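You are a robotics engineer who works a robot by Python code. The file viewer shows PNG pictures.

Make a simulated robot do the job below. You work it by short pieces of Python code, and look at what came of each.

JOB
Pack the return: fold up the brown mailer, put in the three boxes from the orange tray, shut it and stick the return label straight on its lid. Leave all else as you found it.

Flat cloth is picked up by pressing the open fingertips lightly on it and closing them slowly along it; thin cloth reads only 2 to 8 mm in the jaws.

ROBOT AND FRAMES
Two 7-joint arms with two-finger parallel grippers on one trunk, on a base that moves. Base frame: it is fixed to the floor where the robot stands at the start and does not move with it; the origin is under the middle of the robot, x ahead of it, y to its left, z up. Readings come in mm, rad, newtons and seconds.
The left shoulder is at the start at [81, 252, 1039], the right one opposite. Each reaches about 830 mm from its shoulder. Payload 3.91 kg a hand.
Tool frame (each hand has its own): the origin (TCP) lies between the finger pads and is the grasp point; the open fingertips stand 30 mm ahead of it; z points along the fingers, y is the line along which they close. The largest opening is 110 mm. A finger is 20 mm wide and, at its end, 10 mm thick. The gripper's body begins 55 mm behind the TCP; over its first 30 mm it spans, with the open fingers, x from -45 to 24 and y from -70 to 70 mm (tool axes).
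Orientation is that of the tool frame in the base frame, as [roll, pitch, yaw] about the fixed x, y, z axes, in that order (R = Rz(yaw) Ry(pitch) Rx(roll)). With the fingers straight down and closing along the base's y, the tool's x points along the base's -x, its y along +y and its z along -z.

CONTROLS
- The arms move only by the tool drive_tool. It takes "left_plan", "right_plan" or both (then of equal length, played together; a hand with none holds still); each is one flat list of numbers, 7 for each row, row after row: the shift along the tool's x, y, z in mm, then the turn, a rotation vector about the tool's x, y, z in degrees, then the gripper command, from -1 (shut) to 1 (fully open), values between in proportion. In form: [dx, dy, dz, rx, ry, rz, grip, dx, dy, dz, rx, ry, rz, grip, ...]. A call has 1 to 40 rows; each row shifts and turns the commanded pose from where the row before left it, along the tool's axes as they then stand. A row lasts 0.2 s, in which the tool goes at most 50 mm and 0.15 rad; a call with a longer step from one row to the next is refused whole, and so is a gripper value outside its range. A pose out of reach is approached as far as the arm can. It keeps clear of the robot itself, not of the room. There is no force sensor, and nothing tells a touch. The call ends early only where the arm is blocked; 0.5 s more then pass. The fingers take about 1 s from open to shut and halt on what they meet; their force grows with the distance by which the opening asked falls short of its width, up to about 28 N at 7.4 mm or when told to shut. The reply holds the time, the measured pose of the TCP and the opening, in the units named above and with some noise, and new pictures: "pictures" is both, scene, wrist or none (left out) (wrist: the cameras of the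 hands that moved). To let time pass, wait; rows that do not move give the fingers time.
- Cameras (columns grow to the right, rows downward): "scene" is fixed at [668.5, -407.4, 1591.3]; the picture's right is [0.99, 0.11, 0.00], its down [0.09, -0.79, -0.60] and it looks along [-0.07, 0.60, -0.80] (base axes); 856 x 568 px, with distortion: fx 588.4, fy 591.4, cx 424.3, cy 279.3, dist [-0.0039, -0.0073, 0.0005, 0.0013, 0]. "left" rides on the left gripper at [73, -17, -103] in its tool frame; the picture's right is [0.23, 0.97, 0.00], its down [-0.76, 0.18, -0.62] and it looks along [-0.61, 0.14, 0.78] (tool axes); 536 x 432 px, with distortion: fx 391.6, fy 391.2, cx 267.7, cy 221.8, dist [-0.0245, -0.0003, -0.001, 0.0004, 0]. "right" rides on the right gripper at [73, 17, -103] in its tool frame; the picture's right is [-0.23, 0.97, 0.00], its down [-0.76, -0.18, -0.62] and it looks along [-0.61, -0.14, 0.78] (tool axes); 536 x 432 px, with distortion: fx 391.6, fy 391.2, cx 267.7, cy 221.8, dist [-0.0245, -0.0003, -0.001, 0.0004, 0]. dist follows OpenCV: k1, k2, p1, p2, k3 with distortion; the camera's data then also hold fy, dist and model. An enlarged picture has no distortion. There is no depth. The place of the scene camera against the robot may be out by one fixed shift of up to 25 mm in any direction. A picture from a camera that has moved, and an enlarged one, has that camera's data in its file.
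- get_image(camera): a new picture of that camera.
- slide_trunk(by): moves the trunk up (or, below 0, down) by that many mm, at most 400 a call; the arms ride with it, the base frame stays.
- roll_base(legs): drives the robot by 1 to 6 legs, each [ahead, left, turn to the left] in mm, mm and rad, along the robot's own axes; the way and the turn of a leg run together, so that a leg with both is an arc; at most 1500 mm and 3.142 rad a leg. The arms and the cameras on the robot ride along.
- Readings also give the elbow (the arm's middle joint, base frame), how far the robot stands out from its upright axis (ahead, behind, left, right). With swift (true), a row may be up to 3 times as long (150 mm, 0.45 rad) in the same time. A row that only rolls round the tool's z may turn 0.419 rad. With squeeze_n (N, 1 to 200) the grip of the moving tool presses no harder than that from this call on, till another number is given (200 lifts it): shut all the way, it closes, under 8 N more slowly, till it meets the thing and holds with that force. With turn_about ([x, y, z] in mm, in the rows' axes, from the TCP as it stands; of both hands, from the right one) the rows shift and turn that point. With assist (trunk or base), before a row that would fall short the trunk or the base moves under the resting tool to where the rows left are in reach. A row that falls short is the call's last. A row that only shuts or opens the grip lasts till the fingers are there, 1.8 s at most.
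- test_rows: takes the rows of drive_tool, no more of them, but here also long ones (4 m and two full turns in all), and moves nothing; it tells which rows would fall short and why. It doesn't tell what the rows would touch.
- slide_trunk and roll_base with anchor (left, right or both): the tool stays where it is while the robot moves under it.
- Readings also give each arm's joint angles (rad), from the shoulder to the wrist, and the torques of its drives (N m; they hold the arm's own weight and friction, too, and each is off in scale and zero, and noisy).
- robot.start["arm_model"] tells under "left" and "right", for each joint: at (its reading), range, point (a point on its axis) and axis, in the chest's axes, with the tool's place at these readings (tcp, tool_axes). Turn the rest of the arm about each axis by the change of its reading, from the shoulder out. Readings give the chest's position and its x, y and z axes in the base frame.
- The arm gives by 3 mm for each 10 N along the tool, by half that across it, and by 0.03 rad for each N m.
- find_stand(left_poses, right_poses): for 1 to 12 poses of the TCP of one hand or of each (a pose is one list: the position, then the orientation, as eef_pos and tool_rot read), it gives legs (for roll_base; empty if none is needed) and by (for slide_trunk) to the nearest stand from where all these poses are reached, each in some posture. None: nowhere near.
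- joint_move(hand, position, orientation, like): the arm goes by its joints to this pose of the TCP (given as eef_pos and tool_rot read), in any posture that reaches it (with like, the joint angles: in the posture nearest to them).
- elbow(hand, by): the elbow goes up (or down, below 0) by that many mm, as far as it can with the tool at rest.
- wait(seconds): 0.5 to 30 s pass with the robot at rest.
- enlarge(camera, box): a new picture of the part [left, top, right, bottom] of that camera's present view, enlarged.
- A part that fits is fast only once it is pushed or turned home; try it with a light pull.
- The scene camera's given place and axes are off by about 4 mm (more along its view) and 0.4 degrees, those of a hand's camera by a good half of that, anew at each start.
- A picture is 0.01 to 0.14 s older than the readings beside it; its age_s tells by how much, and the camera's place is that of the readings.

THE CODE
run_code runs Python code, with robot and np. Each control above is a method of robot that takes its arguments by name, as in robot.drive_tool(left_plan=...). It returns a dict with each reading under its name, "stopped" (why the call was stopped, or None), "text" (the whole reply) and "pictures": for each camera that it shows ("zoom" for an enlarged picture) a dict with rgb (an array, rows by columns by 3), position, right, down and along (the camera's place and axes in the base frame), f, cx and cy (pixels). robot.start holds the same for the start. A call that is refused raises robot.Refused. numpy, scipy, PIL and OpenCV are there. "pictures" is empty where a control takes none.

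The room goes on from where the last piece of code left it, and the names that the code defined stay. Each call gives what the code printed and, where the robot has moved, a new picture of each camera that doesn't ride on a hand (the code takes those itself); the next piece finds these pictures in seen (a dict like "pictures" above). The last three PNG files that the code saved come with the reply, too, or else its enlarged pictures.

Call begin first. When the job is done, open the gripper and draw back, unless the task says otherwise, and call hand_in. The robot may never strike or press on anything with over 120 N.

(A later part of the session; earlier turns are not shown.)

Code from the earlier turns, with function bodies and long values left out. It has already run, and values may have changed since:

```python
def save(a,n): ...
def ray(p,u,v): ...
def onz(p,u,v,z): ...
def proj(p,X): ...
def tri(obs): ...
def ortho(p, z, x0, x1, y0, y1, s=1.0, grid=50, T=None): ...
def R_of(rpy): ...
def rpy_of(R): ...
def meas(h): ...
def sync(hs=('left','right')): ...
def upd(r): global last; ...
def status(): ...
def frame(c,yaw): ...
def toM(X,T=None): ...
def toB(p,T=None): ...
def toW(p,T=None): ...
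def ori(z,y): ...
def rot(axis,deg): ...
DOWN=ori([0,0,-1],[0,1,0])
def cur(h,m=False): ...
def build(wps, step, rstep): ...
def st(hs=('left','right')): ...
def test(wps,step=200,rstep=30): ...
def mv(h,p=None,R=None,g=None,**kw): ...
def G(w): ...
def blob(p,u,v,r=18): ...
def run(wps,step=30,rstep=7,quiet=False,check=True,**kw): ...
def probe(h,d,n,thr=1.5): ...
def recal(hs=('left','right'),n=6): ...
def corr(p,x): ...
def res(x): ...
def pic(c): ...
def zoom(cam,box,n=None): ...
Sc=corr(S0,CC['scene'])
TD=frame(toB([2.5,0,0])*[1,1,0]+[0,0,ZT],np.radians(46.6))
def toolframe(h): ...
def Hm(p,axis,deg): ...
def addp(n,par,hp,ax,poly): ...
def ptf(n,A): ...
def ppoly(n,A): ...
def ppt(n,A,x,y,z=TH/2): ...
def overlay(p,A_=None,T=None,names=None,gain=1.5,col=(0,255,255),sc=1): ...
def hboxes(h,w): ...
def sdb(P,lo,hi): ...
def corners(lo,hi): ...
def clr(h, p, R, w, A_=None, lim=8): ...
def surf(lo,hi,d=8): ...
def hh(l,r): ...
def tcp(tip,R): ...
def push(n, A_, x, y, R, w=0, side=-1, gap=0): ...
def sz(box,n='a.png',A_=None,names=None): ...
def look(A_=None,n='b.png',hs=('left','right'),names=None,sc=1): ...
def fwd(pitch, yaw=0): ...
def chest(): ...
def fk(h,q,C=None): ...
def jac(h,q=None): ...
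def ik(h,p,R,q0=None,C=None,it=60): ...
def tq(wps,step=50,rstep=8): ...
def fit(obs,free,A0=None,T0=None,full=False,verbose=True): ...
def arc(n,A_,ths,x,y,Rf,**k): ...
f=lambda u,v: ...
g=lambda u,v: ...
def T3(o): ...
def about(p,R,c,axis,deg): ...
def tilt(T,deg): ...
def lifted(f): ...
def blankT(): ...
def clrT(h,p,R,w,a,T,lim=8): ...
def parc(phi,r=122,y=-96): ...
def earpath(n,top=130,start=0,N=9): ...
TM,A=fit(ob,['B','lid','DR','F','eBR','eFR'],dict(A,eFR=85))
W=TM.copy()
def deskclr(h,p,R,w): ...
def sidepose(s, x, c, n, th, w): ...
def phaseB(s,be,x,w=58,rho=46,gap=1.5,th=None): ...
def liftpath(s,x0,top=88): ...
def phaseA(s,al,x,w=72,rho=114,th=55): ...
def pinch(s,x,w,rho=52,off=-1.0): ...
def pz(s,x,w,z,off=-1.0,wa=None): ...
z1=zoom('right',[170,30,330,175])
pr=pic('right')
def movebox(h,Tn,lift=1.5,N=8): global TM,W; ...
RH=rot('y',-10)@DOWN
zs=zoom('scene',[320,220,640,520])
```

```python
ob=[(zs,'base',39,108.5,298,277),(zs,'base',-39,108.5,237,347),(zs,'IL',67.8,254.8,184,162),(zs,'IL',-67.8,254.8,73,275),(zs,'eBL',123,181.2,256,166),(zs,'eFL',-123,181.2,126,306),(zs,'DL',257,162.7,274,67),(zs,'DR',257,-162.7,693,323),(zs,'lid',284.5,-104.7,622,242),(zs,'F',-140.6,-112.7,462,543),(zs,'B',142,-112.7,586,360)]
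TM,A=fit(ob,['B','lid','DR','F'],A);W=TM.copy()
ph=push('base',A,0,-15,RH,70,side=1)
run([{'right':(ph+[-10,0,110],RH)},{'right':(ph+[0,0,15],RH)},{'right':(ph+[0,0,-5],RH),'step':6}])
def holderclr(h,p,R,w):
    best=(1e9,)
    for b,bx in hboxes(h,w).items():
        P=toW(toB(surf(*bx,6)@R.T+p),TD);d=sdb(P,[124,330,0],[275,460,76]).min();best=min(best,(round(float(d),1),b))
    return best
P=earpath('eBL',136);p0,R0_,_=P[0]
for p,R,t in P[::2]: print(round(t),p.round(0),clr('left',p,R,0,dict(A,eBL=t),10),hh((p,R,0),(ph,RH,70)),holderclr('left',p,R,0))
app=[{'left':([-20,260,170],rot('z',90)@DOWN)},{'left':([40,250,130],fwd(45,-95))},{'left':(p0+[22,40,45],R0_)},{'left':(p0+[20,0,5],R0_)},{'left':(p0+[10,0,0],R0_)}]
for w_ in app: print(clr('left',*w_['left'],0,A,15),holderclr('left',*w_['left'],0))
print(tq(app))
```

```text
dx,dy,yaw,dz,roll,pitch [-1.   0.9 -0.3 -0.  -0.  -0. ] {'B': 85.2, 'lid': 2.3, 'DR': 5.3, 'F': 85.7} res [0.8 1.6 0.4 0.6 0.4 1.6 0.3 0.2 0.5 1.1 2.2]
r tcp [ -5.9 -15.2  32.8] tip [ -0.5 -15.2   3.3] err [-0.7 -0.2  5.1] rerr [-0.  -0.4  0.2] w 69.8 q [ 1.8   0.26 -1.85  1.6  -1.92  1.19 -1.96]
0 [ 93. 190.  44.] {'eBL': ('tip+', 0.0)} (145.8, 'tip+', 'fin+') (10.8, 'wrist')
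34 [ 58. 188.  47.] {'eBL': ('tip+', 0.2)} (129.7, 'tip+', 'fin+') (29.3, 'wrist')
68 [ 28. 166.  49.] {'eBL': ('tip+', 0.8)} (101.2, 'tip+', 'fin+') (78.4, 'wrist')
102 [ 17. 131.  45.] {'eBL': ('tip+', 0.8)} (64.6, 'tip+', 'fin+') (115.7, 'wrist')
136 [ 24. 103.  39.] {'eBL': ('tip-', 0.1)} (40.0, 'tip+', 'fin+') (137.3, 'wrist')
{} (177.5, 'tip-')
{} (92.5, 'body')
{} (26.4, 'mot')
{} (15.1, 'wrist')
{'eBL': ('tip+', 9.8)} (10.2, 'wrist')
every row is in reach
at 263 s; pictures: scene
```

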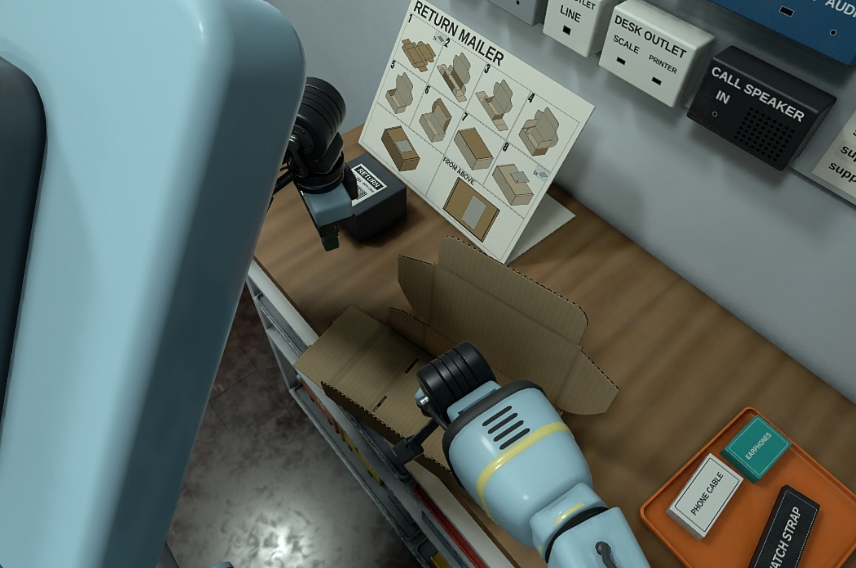

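```python
def earpath(n,top=130,start=0,N=9,p0=35):
    s=1 if n[2]=='L' else -1;b=1 if n[1]=='B' else -1;out=[]
    for t in np.linspace(start,top,N):
        yaw=np.interp(t,[0,40,134],[96,88,72]) if b>0 else np.interp(t,[0,134],[70,90])
        zz=np.interp(t,[0,80,134],[27,27,17])
        R=fwd(np.interp(t,[0,70],[p0,35]),-s*yaw);out.append((push(n,dict(A,**{n:t}),b*(74+zz),s*166,R),R,t))
    return out
P=earpath('eBL',136,p0=45);p0,R0_,_=P[0]
for p,R,t in P[:4]: print(round(t),p.round(0),clr('left',p,R,0,dict(A,eBL=t),12),holderclr('left',p,R,0))
app=[{'left':([-20,260,170],rot('z',90)@DOWN)},{'left':([40,250,130],fwd(48,-95))},{'left':(p0+[22,35,45],R0_)},{'left':(p0+[20,0,5],R0_)},{'left':(p0+[10,0,0],R0_)}]
print([holderclr('left',*w_['left'],0) for w_ in app])
run(app,rstep=8)
pe,Re,_=P[-1]
run([{'left':q[:2]} for q in P]+[{'left':(pe,Re)},{'left':(pe+[-6,35,3],Re)},{'left':(pe+[-6,75,18],Re)}],step=45,rstep=8.4);st(['right'])
pl_=pic('left');save(overlay(pl_,dict(A,eBL=90),sc=1.5),'a.png')
zs=zoom('scene',[320,220,640,520]);save(overlay(zs,dict(A,eBL=90)),'b.png')
```

```text
0 [ 90. 187.  48.] {'eBL': ('tip+', 0.0)} (41.2, 'wrist')
17 [ 73. 189.  48.] {'eBL': ('tip+', -0.1)} (36.8, 'wrist')
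34 [ 56. 187.  49.] {'eBL': ('tip+', 0.5)} (47.9, 'wrist')
51 [ 40. 179.  49.] {'eBL': ('tip+', 1.3)} (66.7, 'wrist')
[(177.5, 'tip-'), (95.3, 'body'), (46.6, 'mot'), (44.8, 'wrist'), (40.5, 'wrist')]
l tcp [ 99.6 186.4  49.6] tip [ 97.3 165.4  28.4] err [-0.2 -0.7  1.7] rerr [ 0.1  0.1 -0.3] w 0.0 q [ 1.48  0.85 -1.44  1.46 -1.12  0.85 -1.17]
l tcp [ 18.8 177.8  57.8] tip [ 26.4 154.4  40.5] err [ 1.2 -0.4  1.2] rerr [ 0.2 -0.1 -0.1] w 0.0 q [ 1.39  1.07 -1.57  2.01 -2.07  0.29  0.03]
r tcp [ -5.7 -15.1  32.7] tip [ -0.4 -15.1   3.2] err [-0.5 -0.1  5. ] rerr [-0.  -0.1  0.3] w 69.8 q [ 1.8   0.26 -1.85  1.6  -1.92  1.19 -1.96]
at 272 s; pictures: scene, a.png, b.png
```

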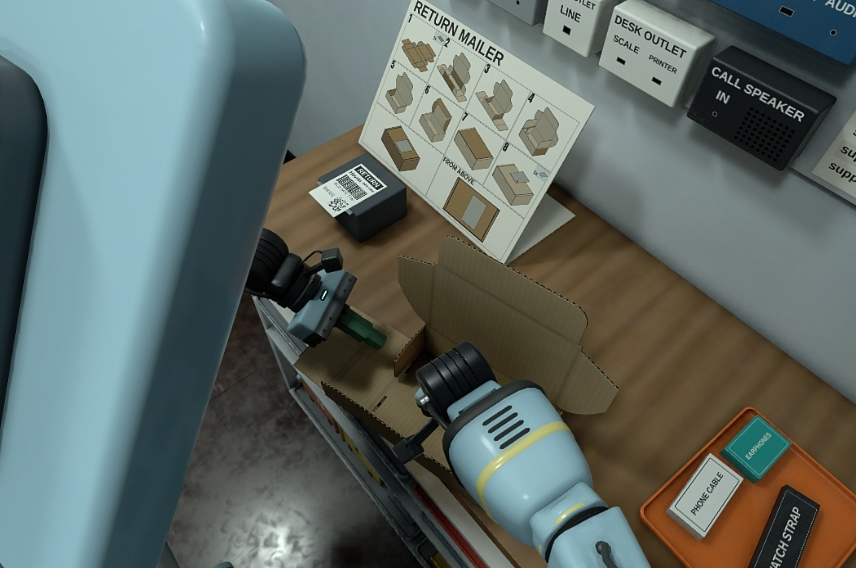

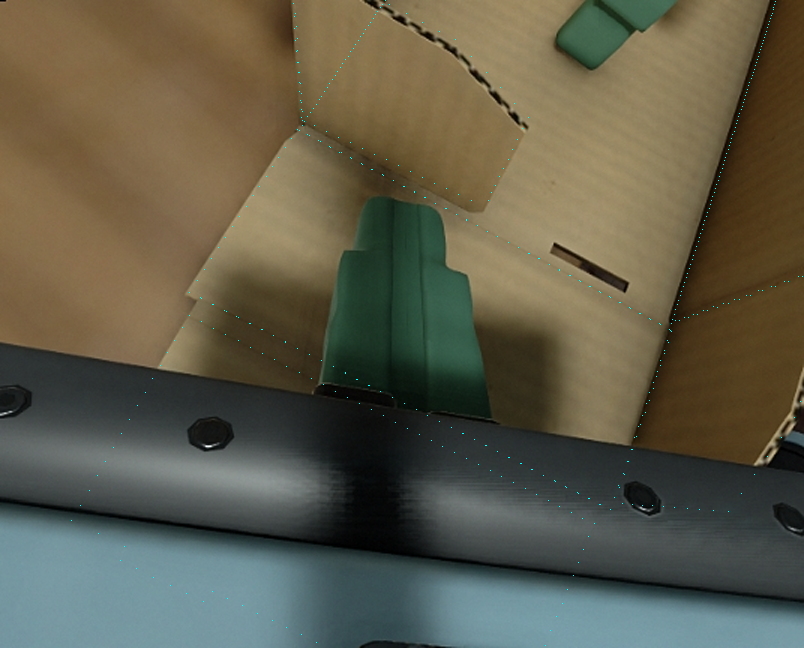

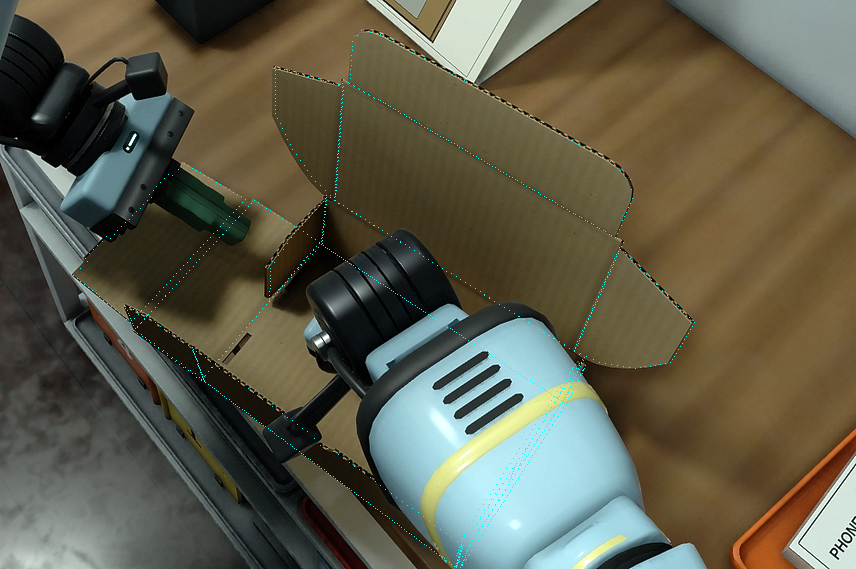

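```python
A['eBL']=88
P=earpath('eFL',138);p0,R0_,_=P[0]
p,R=cur('left')
app=[{'left':([25,240,85],R)},{'left':([-60,250,85],fwd(38,-78))},{'left':(p0+[-22,45,25],R0_)},{'left':(p0+[-10,0,0],R0_)}]
print([clr('left',*w_['left'],0,A,15) for w_ in app],hh(P[-1][:2]+(0,),(ph,RH,70)))
run(app)
pe,Re,_=P[-1]
run([{'left':q[:2]} for q in P]+[{'left':(pe,Re)},{'left':(pe+[6,35,3],Re)},{'left':(pe+[6,75,18],Re)}],step=45,rstep=8.4);st(['right'])
pl_=pic('left');save(overlay(pl_,dict(A,eFL=90),sc=1.5),'a.png')
zs=zoom('scene',[320,220,640,520]);save(overlay(zs,dict(A,eFL=90)),'b.png')
```

```text
[{}, {}, {}, {'eFL': ('tip-', 9.8)}] (38.8, 'tip-', 'fin+')
l tcp [-105.9  189.7   45.4] tip [-97.7 166.6  28.1] err [0.5 0.6 1.4] rerr [ 0.2 -0.1 -0.5] w 0.0 q [ 0.74  1.15 -1.13  2.35 -2.74  0.47  0.43]
l tcp [-26.  180.8  57. ] tip [-26.2 156.2  39.8] err [-1.   2.   0.8] rerr [-0.1 -0.1 -0.4] w 0.0 q [ 1.24  1.09 -1.38  1.99 -1.35  0.48 -0.88]
r tcp [ -5.5 -15.   32.7] tip [ -0.1 -15.    3.2] err [-0.3  0.   5. ] rerr [ 0.  -0.3  0.1] w 69.8 q [ 1.8   0.26 -1.84  1.6  -1.92  1.19 -1.96]
at 277 s; pictures: scene, a.png, b.png
```

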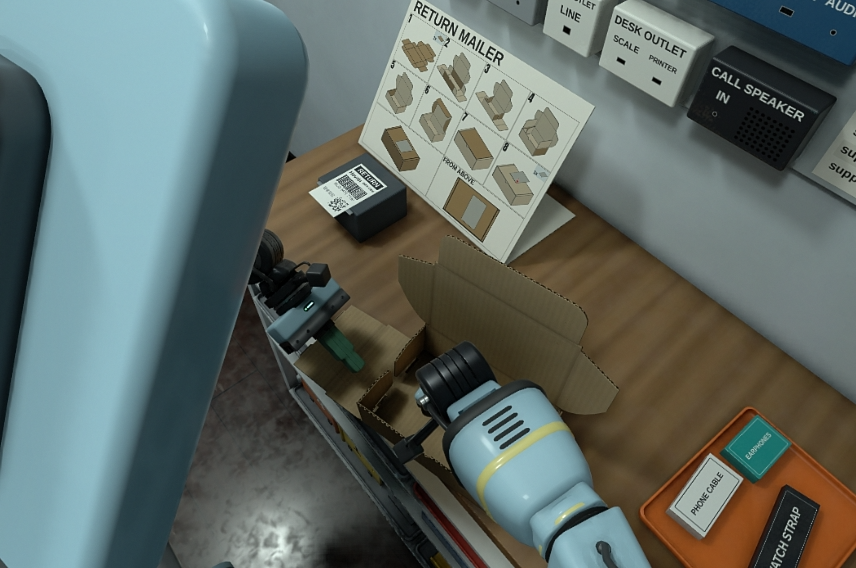

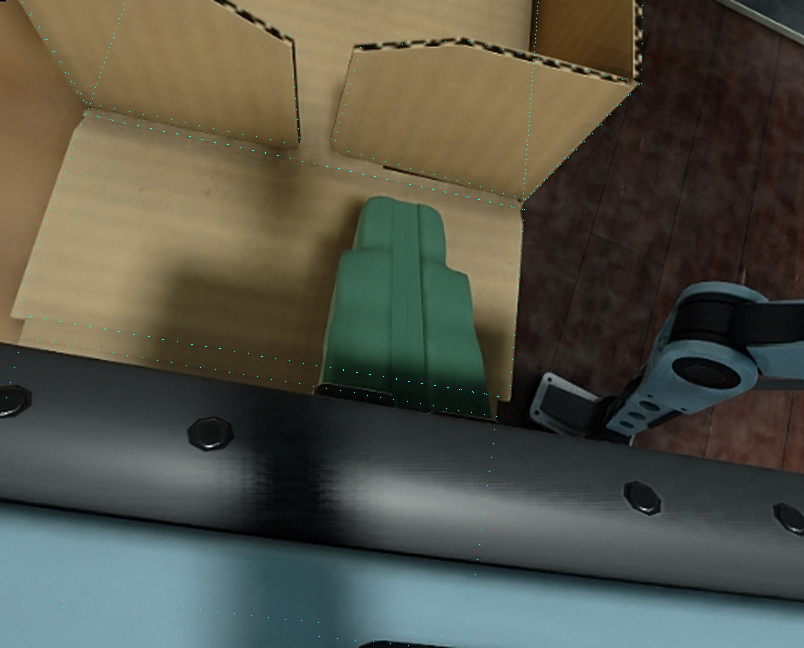

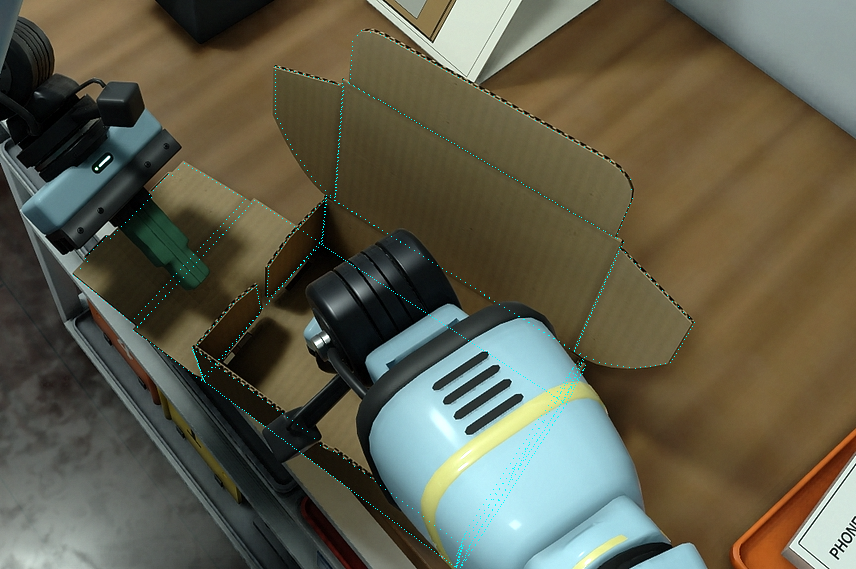

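```python
A['eFL']=91
P=liftpath(1,-45);p0,R0_,_=P[0]
app=[{'left':([-45,290,80],fwd(30,-82))},{'left':(p0+[-12,65,30],R0_)},{'left':(p0+[-10,58,-6],R0_)},{'left':(p0+[0,0,-3],R0_),'step':15}]
print([deskclr('left',*w_['left'],0) for w_ in app],[deskclr('left',*q[:2],0) for q in P[:4]])
assert min(deskclr('left',*w_['left'],0)[0] for w_ in app)>10
mv('right',cur('right')[0]+[0,0,-1.5])
run(app)
run([{'left':q[:2]} for q in P],step=25);st(['right'])
pl_=pic('left');save(overlay(pl_,dict(A,SL=82,tL=6,IL=6),sc=1.5),'a.png')
run([{'left':q[:2]} for q in P[::-1][1:8]],step=30)
p,R=cur('left')
run([{'left':(p+[0,50,10],fwd(30,-85))}])
RH=rot('y',-8)@DOWN;ph=push('base',A,5,-42,RH,60,side=1)
print(clr('right',ph,RH,60,A,15))
run([{'right':(cur('right')[0]+[0,0,18],None)},{'right':(ph+[0,0,12],RH,G(60))},{'right':(ph+[0,0,-6],RH),'step':6}])
A.update(SL=46,tL=4,IL=4)
zs=zoom('scene',[320,220,640,520]);save(overlay(zs,A),'b.png')
```

```text
[(63.9, 'tip-'), (42.5, 'body'), (38.9, 'body'), (15.4, 'body')] [(15.4, 'body'), (16.2, 'body'), (17.2, 'body'), (28.4, 'body')]
r tcp [ -5.5 -15.   32.7] tip [ -0.1 -15.    3.2] err [-0.3  0.   6.5] rerr [ 0.  -0.4  0.1] w 69.8 q [ 1.8   0.26 -1.84  1.6  -1.92  1.19 -1.96]
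l tcp [-50.2 258.3 -15.7] tip [-45.2 228.8 -14.1] err [0.  0.8 2.4] rerr [-0.1  0.1 -0.4] w 0.0 q [ 0.48  0.96 -0.88  1.55 -0.01  0.88 -2.51]
l tcp [-13.  151.4 131.7] tip [ -8.9 127.1 114.5] err [1.3 0.2 1.1] rerr [-0.1 -0.1 -0.5] w 0.0 q [ 2.32  0.86 -2.51  2.16 -0.84 -0.1  -0.86]
r tcp [ -5.5 -15.   32.7] tip [ -0.1 -15.    3.2] err [-0.3  0.   6.5] rerr [ 0.  -0.4  0.1] w 69.8 q [ 1.8   0.26 -1.84  1.6  -1.92  1.19 -1.96]
l tcp [-41.4 245.3  59.6] tip [-36.5 216.4  53.4] err [0.3 0.  1.7] rerr [ 0.  -0.3 -0.4] w 0.0 q [ 0.64  1.22 -0.97  1.96 -0.14  0.44 -2.21]
l tcp [-41.7 295.   68.7] tip [-39.4 269.1  53.7] err [-0.  -0.3  0.8] rerr [ 0.1 -0.2 -0. ] w 0.0 q [ 1.    1.42 -1.26  2.04 -0.64  0.45 -1.63]
{'base': ('tip+', 1.1), 'desk': ('tip+', 1.4)}
r tcp [ -0.6 -41.8  33.8] tip [  3.8 -41.8   4.1] err [-1.4  0.2  7.3] rerr [-0.1 -0.4  0.2] w 59.5 q [ 1.8   0.31 -1.84  1.57 -1.86  1.19 -2.05]
at 289 s; pictures: scene, a.png, b.png
```

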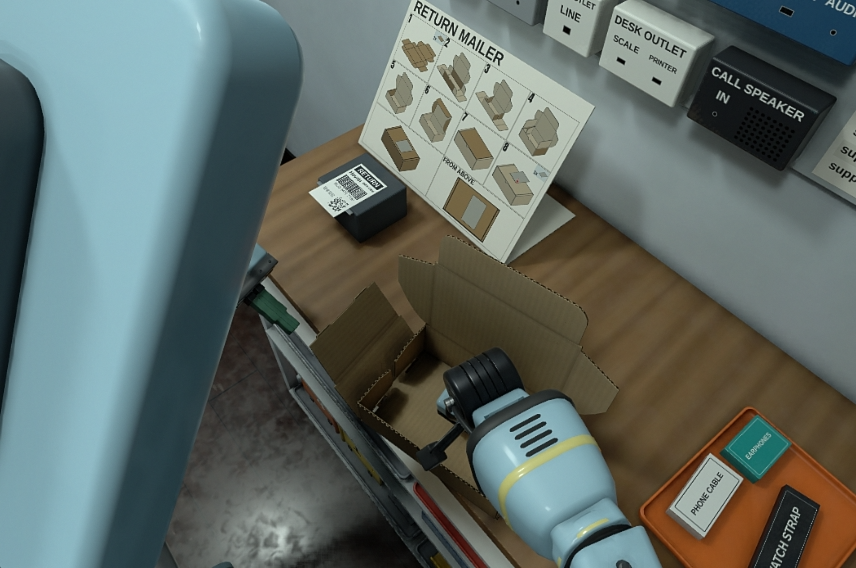

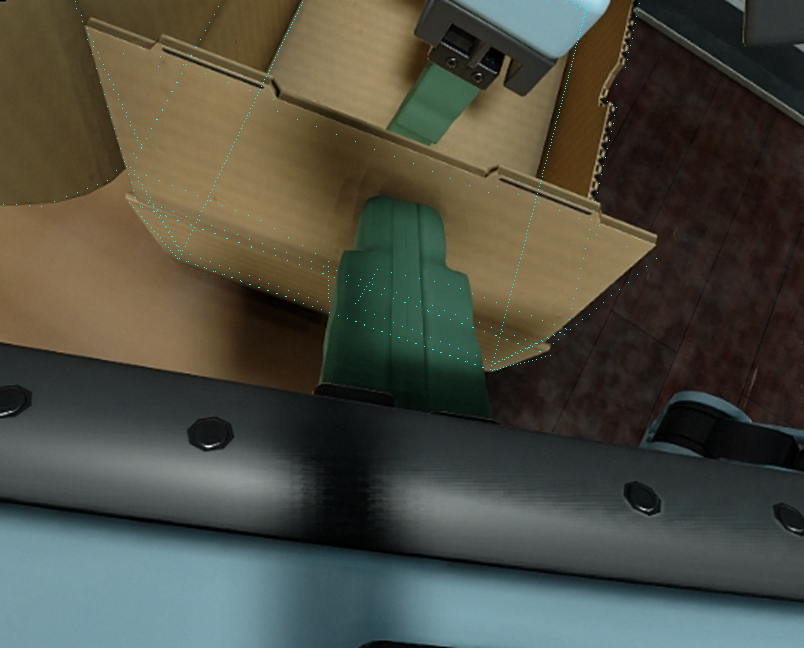

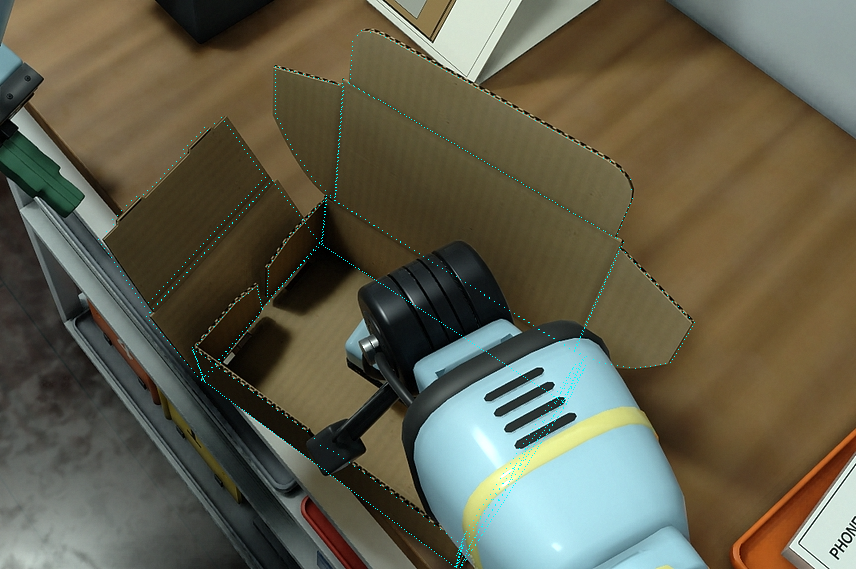

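```python
RS_=rot('x',-55)@DOWN
PA=[phaseA(1,al,np.interp(al,[40,80],[-35,-25]))[:2] for al in (42,52,62,72,82,90)]
PB=[phaseB(1,be,-25,w=72,rho=np.interp(be,[0,60,120],[40,46,52]))[:2] for be in (12,24,36,48,60,70,80,90)]
PC=[phaseB(1,be,-25,w=w,rho=np.interp(be,[0,60,120],[40,46,52]))[:2]+(G(w),) for be,w in ((98,66),(106,60),(114,55),(122,51))]
print(deskclr('left',*PA[0],72),hh(PC[-1][:2]+(51,),(ph,RH,60)))
run([{'left':([-30,300,130],fwd(35,-90))},{'left':([-35,305,110],RS_,G(72))},{'left':(PA[0][0]+[0,45,12],RS_)},{'left':PA[0],'step':15}],rstep=8)
run([{'left':q} for q in PA[1:]+PB],step=25)
pl_=pic('left');save(overlay(pl_,dict(A,SL=90,tL=55,IL=35),sc=1.5),'a.png')
run([{'left':q,'n':2} for q in PC],step=25);st(['right'])
pl_=pic('left');save(overlay(pl_,dict(A,SL=90,tL=70,IL=52),sc=1.5),'b.png')
```

```text
(19.0, 'tip+') (20.3, 'body', 'body')
l tcp [-34.8 249.5  58.1] tip [-34.9 225.   40.9] err [-0.3 -1.1  1.3] rerr [-0.   0.1 -0.1] w 72.2 q [ 1.07  1.26 -1.24  2.02 -1.09  0.53 -2.77]
l tcp [-24.7 108.8  77.1] tip [-24.7  90.   53.7] err [0.3 0.6 2.1] rerr [ 0.2 -0.1 -0.1] w 72.5 q [ 1.46  0.83 -1.45  2.01 -1.86  0.82 -1.77]
l tcp [-25.   91.1  78. ] tip [-25.   91.5  48. ] err [-0.   0.8  2.8] rerr [ 0.7 -0.1 -0.3] w 51.2 q [ 1.71  0.44 -1.6   1.79 -1.82  1.5  -1.52]
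r tcp [  0.9 -43.4  31.3] tip [  5.3 -43.5   1.6] err [ 0.1 -1.4  4.8] rerr [-0.1 -0.4  0.2] w 59.5 q [ 1.8   0.31 -1.84  1.57 -1.86  1.19 -2.05]
at 299 s; pictures: scene, a.png, b.png
```

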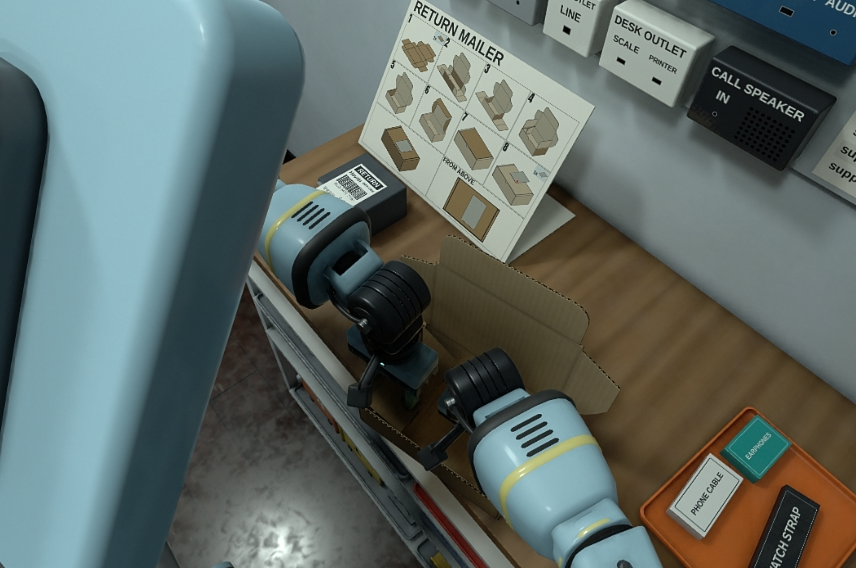

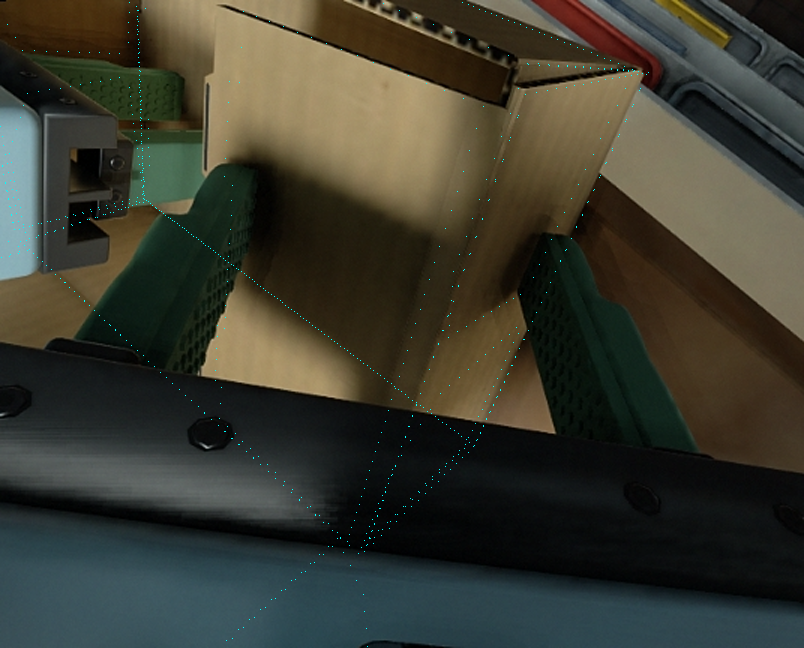

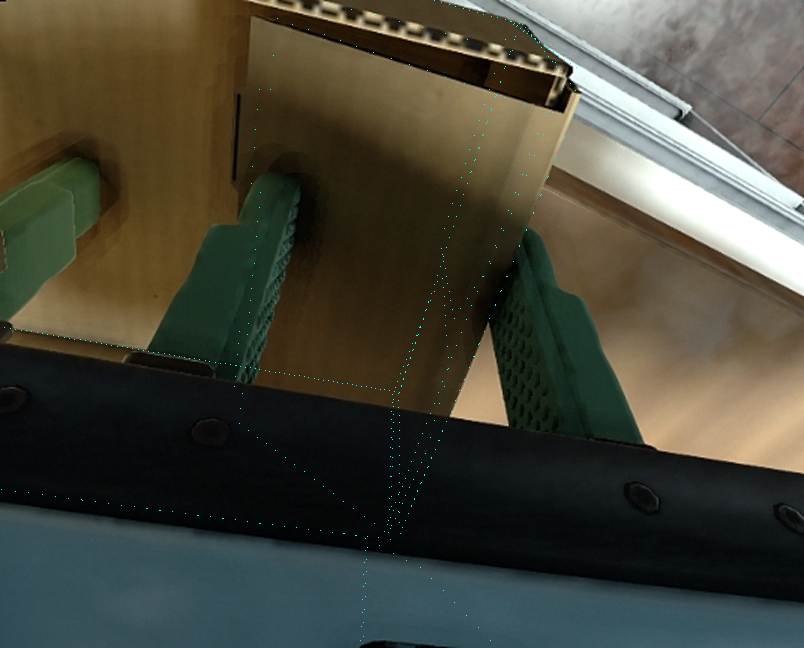

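```python
run([{'left':pinch(1,-25,w),'n':2} for w in (46,40,33)]+[{'left':pz(1,-25,26,20),'n':2}],step=25)
run([{'left':pz(1,-25,21,21,wa=20),'n':2}])
run([{'left':pz(1,-25,17,22,wa=15),'n':2}])
run([{'left':pz(1,-25,14,22,wa=9),'n':3}])
run([{'left':pz(1,-25,10,22,wa=4),'n':3}])
z1=zoom('left',[205,20,375,175]);save(overlay(z1,names=[],sc=1.5,gain=2),'a.png')
```

```text
l tcp [-26.2 102.9  52.3] tip [-26.  102.7  22.3] err [-1.2 -0.1  2.3] rerr [-0.3 -0.3 -0.3] w 25.1 q [ 1.67  0.47 -1.62  1.8  -1.88  1.45 -1.54]
l tcp [-24.3 103.6  52.8] tip [-24.2 103.3  22.8] err [ 0.7 -1.9  1.8] rerr [-0.5 -0.3 -0. ] w 22.6 q [ 1.66  0.48 -1.62  1.81 -1.87  1.44 -1.54]
l tcp [-26.3 106.2  53.7] tip [-26.2 105.6  23.7] err [-1.3 -1.3  1.7] rerr [-1.1 -0.1  0. ] w 19.0 q [ 1.66  0.5  -1.62  1.82 -1.87  1.44 -1.54]
l tcp [-24.6 107.   54.7] tip [-24.7 106.5  24.7] err [ 0.4 -2.   2.7] rerr [-1.   0.2 -0.1] w 15.9 q [ 1.66  0.5  -1.62  1.82 -1.87  1.44 -1.54]
l tcp [-25.1 110.6  53.9] tip [-25.1 110.7  23.9] err [-0.1 -0.4  1.9] rerr [ 0.1 -0.1 -0.1] w 8.9 q [ 1.67  0.5  -1.62  1.82 -1.87  1.46 -1.54]
at 305 s; pictures: scene, a.png
```

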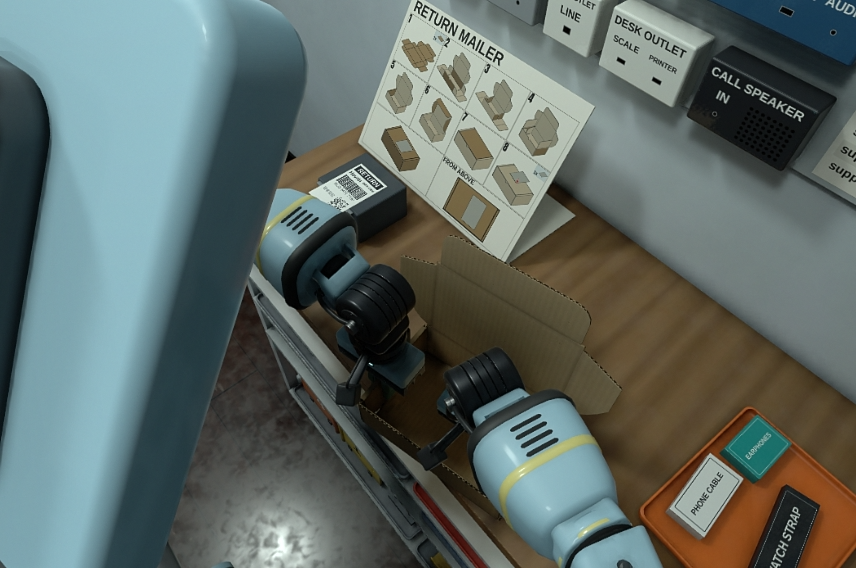

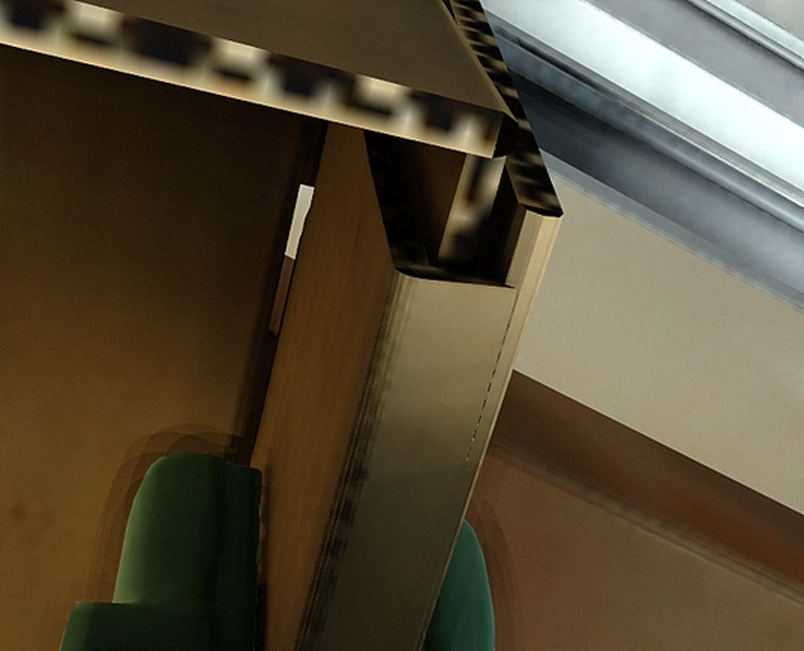

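```python
run([{'left':pz(1,-25,9,21,wa=0),'n':3}])
mv('left',tcp([-25,111,23],DOWN),g=G(45));upd(robot.wait(seconds=1.5))
z1=zoom('left',[205,20,375,175]);save(overlay(z1,names=[],sc=1.5,gain=2),'a.png')
A.update(SL=89,tL=90,IL=90)
run([{'right':(cur('right')[0]+[0,0,20],None)},{'right':([-30,-60,150],None)},{'right':([-60,-260,190],DOWN)}])
zs=zoom('scene',[320,220,640,520]);save(overlay(zs,A),'b.png')
```

```text
l tcp [-25.2 110.7  53.9] tip [-25.1 110.8  23.9] err [-0.2 -0.8  2.9] rerr [ 0.1 -0.1 -0. ] w 8.8 q [ 1.67  0.5  -1.62  1.82 -1.87  1.46 -1.54]
l tcp [-25.9 110.   52.2] tip [-25.9 110.1  22.2] err [-0.9 -1.  -0.8] rerr [ 0.1 -0.1 -0. ] w 44.6 q [ 1.67  0.5  -1.62  1.82 -1.87  1.46 -1.54]
r tcp [ -61.1 -261.1  192.5] tip [ -60.9 -260.9  162.5] err [-1.1 -1.1  2.5] rerr [ 0.3 -0.3  0.4] w 59.8 q [ 2.09  0.9  -1.73  1.79 -1.51  1.49 -2.52]
at 311 s; pictures: scene, a.png, b.png
```

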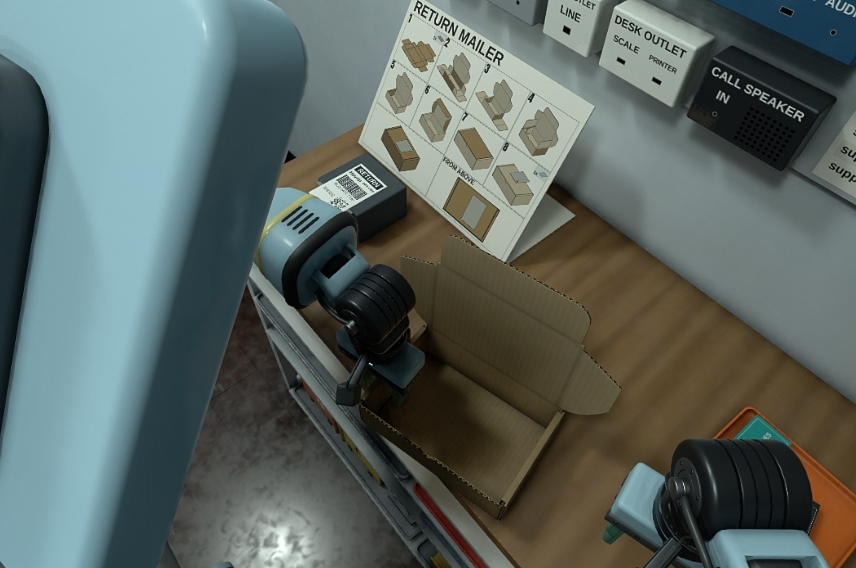

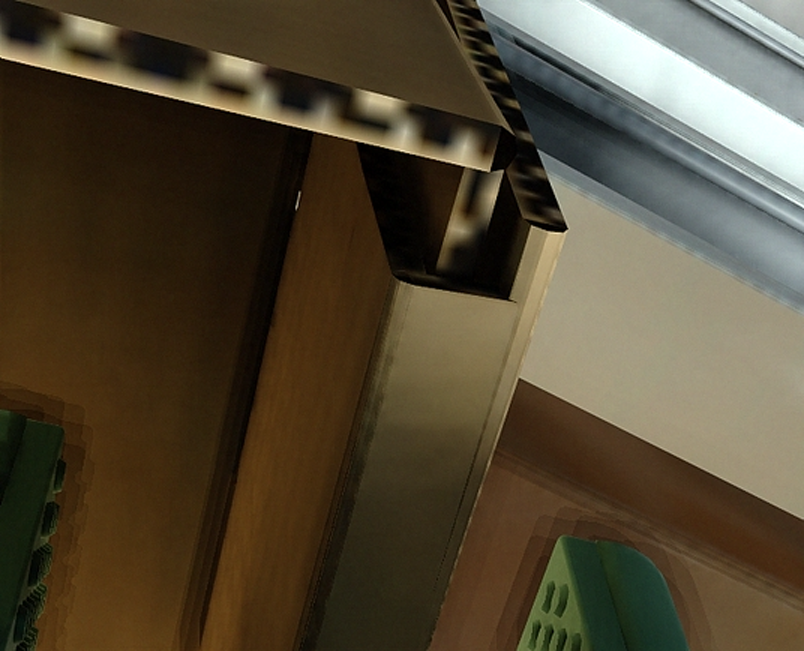

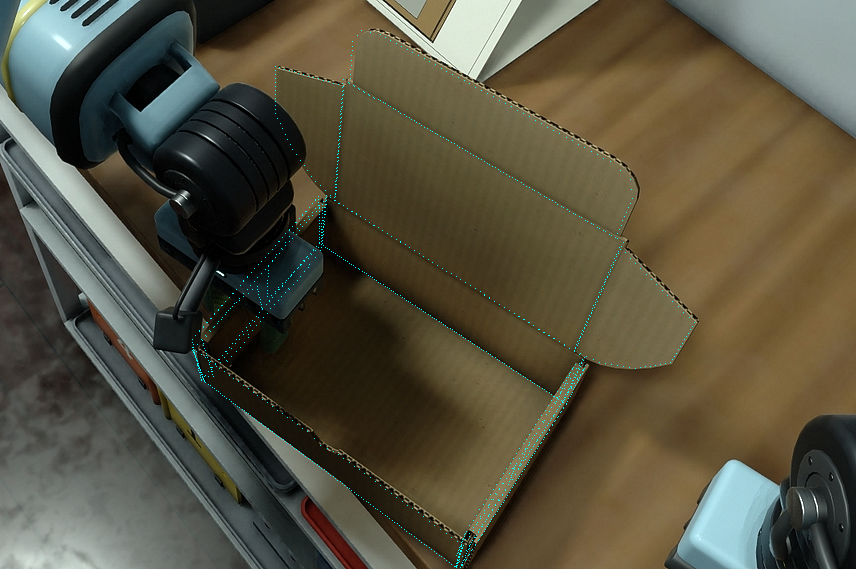

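```python
mv('left',tcp([-15,111.3,26],DOWN),g=G(24));mv('left',g=-1)
movebox('left',TD@frame([135,-55,0],0.0))
mv('left',g=G(30))
run([{'left':(cur('left')[0]+[0,0,75],None)},{'left':([-110,260,200],DOWN)}])
ft=[onz(Sc,*q,30) for q in((238,445),(236,476),(165,470),(213,530),(205,566))];print(np.round(ft))
for q,yy in (((203,385),ft[0][1]/2+ft[1][1]/2),((175,420),ft[0][1]/2+ft[1][1]/2),((160,490),ft[3][1]/2+ft[4][1]/2)):
    o,d=ray(Sc,*q);print((o+d*(yy-o[1])/d[1]).round())
def poseB(p,R): return [float(x) for x in np.r_[toB(p),rpy_of(W[:3,:3]@R)]]
W=TD.copy()
r=robot.find_stand(right_poses=[poseB([362,-320,40],DOWN),poseB([362,-320,140],DOWN),poseB([278,-410,38],DOWN),poseB([150,-55,38],rot('z',-90)@DOWN),poseB([115,-10,140],rot('z',-90)@DOWN)]);print(r['text'])
W=TM.copy()
zs=zoom('scene',[360,200,680,500]);save(overlay(zs,A),'a.png')
```

```text
l tcp [-15.5 111.6  56.9] tip [-15.5 111.6  26.9] err [-0.5  0.3  0.9] rerr [ 0.  -0.1 -0. ] w 23.8 q [ 1.68  0.5  -1.63  1.79 -1.85  1.44 -1.57]
l tcp [-15.5 111.7  57. ] tip [-15.4 111.7  27. ] err [-0.5  0.4  1. ] rerr [ 0.  -0.1 -0. ] w 8.7 q [ 1.68  0.5  -1.63  1.79 -1.85  1.44 -1.57]
l tcp [73.6 68.7 56.9] tip [73.5 68.7 26.9] err [-0.3 -1.4  0.9] rerr [ 0.1  0.1 -0.2] w 8.6 q [ 1.72  0.31 -1.6   1.33 -1.77  1.42 -2.09]
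l tcp [-15.1 109.9  56.7] tip [-15.1 109.9  26.7] err [-0.1 -1.4  0.7] rerr [-0.1  0.1 -0.2] w 30.0 q [ 1.72  0.31 -1.6   1.34 -1.77  1.41 -2.09]
l tcp [-110.3  259.7  202.9] tip [-110.3  259.6  172.9] err [-0.3 -0.3  2.9] rerr [-0.1  0.  -0.2] w 30.0 q [ 1.92  0.88 -1.48  1.99 -1.57  1.64 -2.02]
[[  92.  151.   30.]
 [ 113.   67.   30.]
 [ -82.   59.   30.]
 [  97.  -72.   30.]
 [ 105. -155.   30.]]
[145. 109. 483.]
[  9. 109. 267.]
[ 147. -113.  499.]
legs: [[75.0, -75.0, 0.0], [0.0, 0.0, 0.524]]
by: -100.0
at 319 s; pictures: scene, a.png
```

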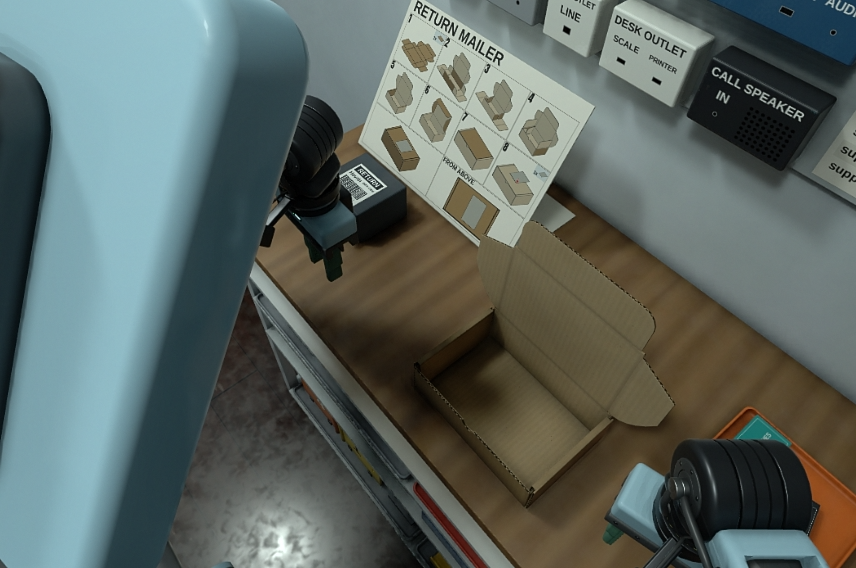

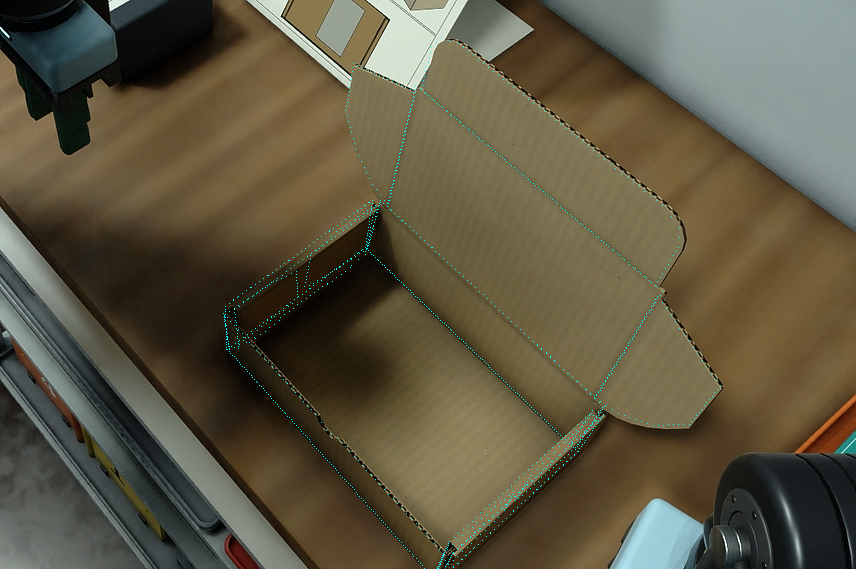

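```python
ob=[(zs,'DL',257,162.7,355,65),(zs,'DR',257,-162.7,723,387),(zs,'lid',284.5,-104.7,666,291),(zs,'F',-140.6,-112.7,449,548),(zs,'F',-140.6,112.7,231,312),(zs,'B',142,-112.7,605,408),(zs,'B',142,112.7,380,203),(zs,'base',73,106.5,368,250),(zs,'F',-140.6,11,321,416),(zs,'F',-140.6,-11,339,439)]
TM,A=fit(ob,['B','lid','DR','F'],A);W=TM.copy()
r=upd(robot.roll_base(legs=[[110,0,0]]));print(r['stopped'],r['robot x, y, heading']);sync()
r=upd(robot.slide_trunk(by=-90,anchor='both'));print(r['stopped'],r['stands out']);sync();recal(n=4)
W=TD.copy()
mv('right',[270,-340,135],DOWN,1);I1=pic('right')
mv('right',[300,-380,135],rot('z',-150)@DOWN,1,rstep=8);I2=pic('right')
save(overlay(I1,names=[],sc=2,gain=1),'a.png');save(overlay(I2,names=[],sc=2,gain=1),'b.png')
```

```text
dx,dy,yaw,dz,roll,pitch [-3.2 -1.8  0.2 -0.   0.  -0. ] {'B': 82.7, 'lid': 3.8, 'DR': 5.7, 'F': 90.4} res [0.6 0.3 0.3 3.3 2.6 0.3 0.9 6.5 1.9 2.7]
None [403.7, -321.4, 0.796]
None [550.0, 306.0, 559.0, 568.0]
left recal [ 1.1 -0.1 -1.6] [0.09 0.09 0.  ] sd [0.4 0.5 0.2]
right recal [-1.   0.5 -0.5] [0.05 0.06 0.07] sd [0.6 0.4 0.3]
r tcp [ 269.7 -340.6  133.8] tip [ 269.7 -340.5  103.8] err [-0.3 -0.6 -1.2] rerr [0.1 0.1 0.2] w 109.6 q [ 2.22  0.8  -1.63  1.42 -1.5   1.6  -2.54]
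r tcp [ 299.5 -381.1  134.4] tip [ 299.5 -381.1  104.4] err [-0.5 -1.1 -0.6] rerr [ 0.   0.1 -0.1] w 109.6 q [ 2.27  0.76 -1.71  1.21 -1.45  1.58 -0.09]
at 330 s; pictures: scene, a.png, b.png
```

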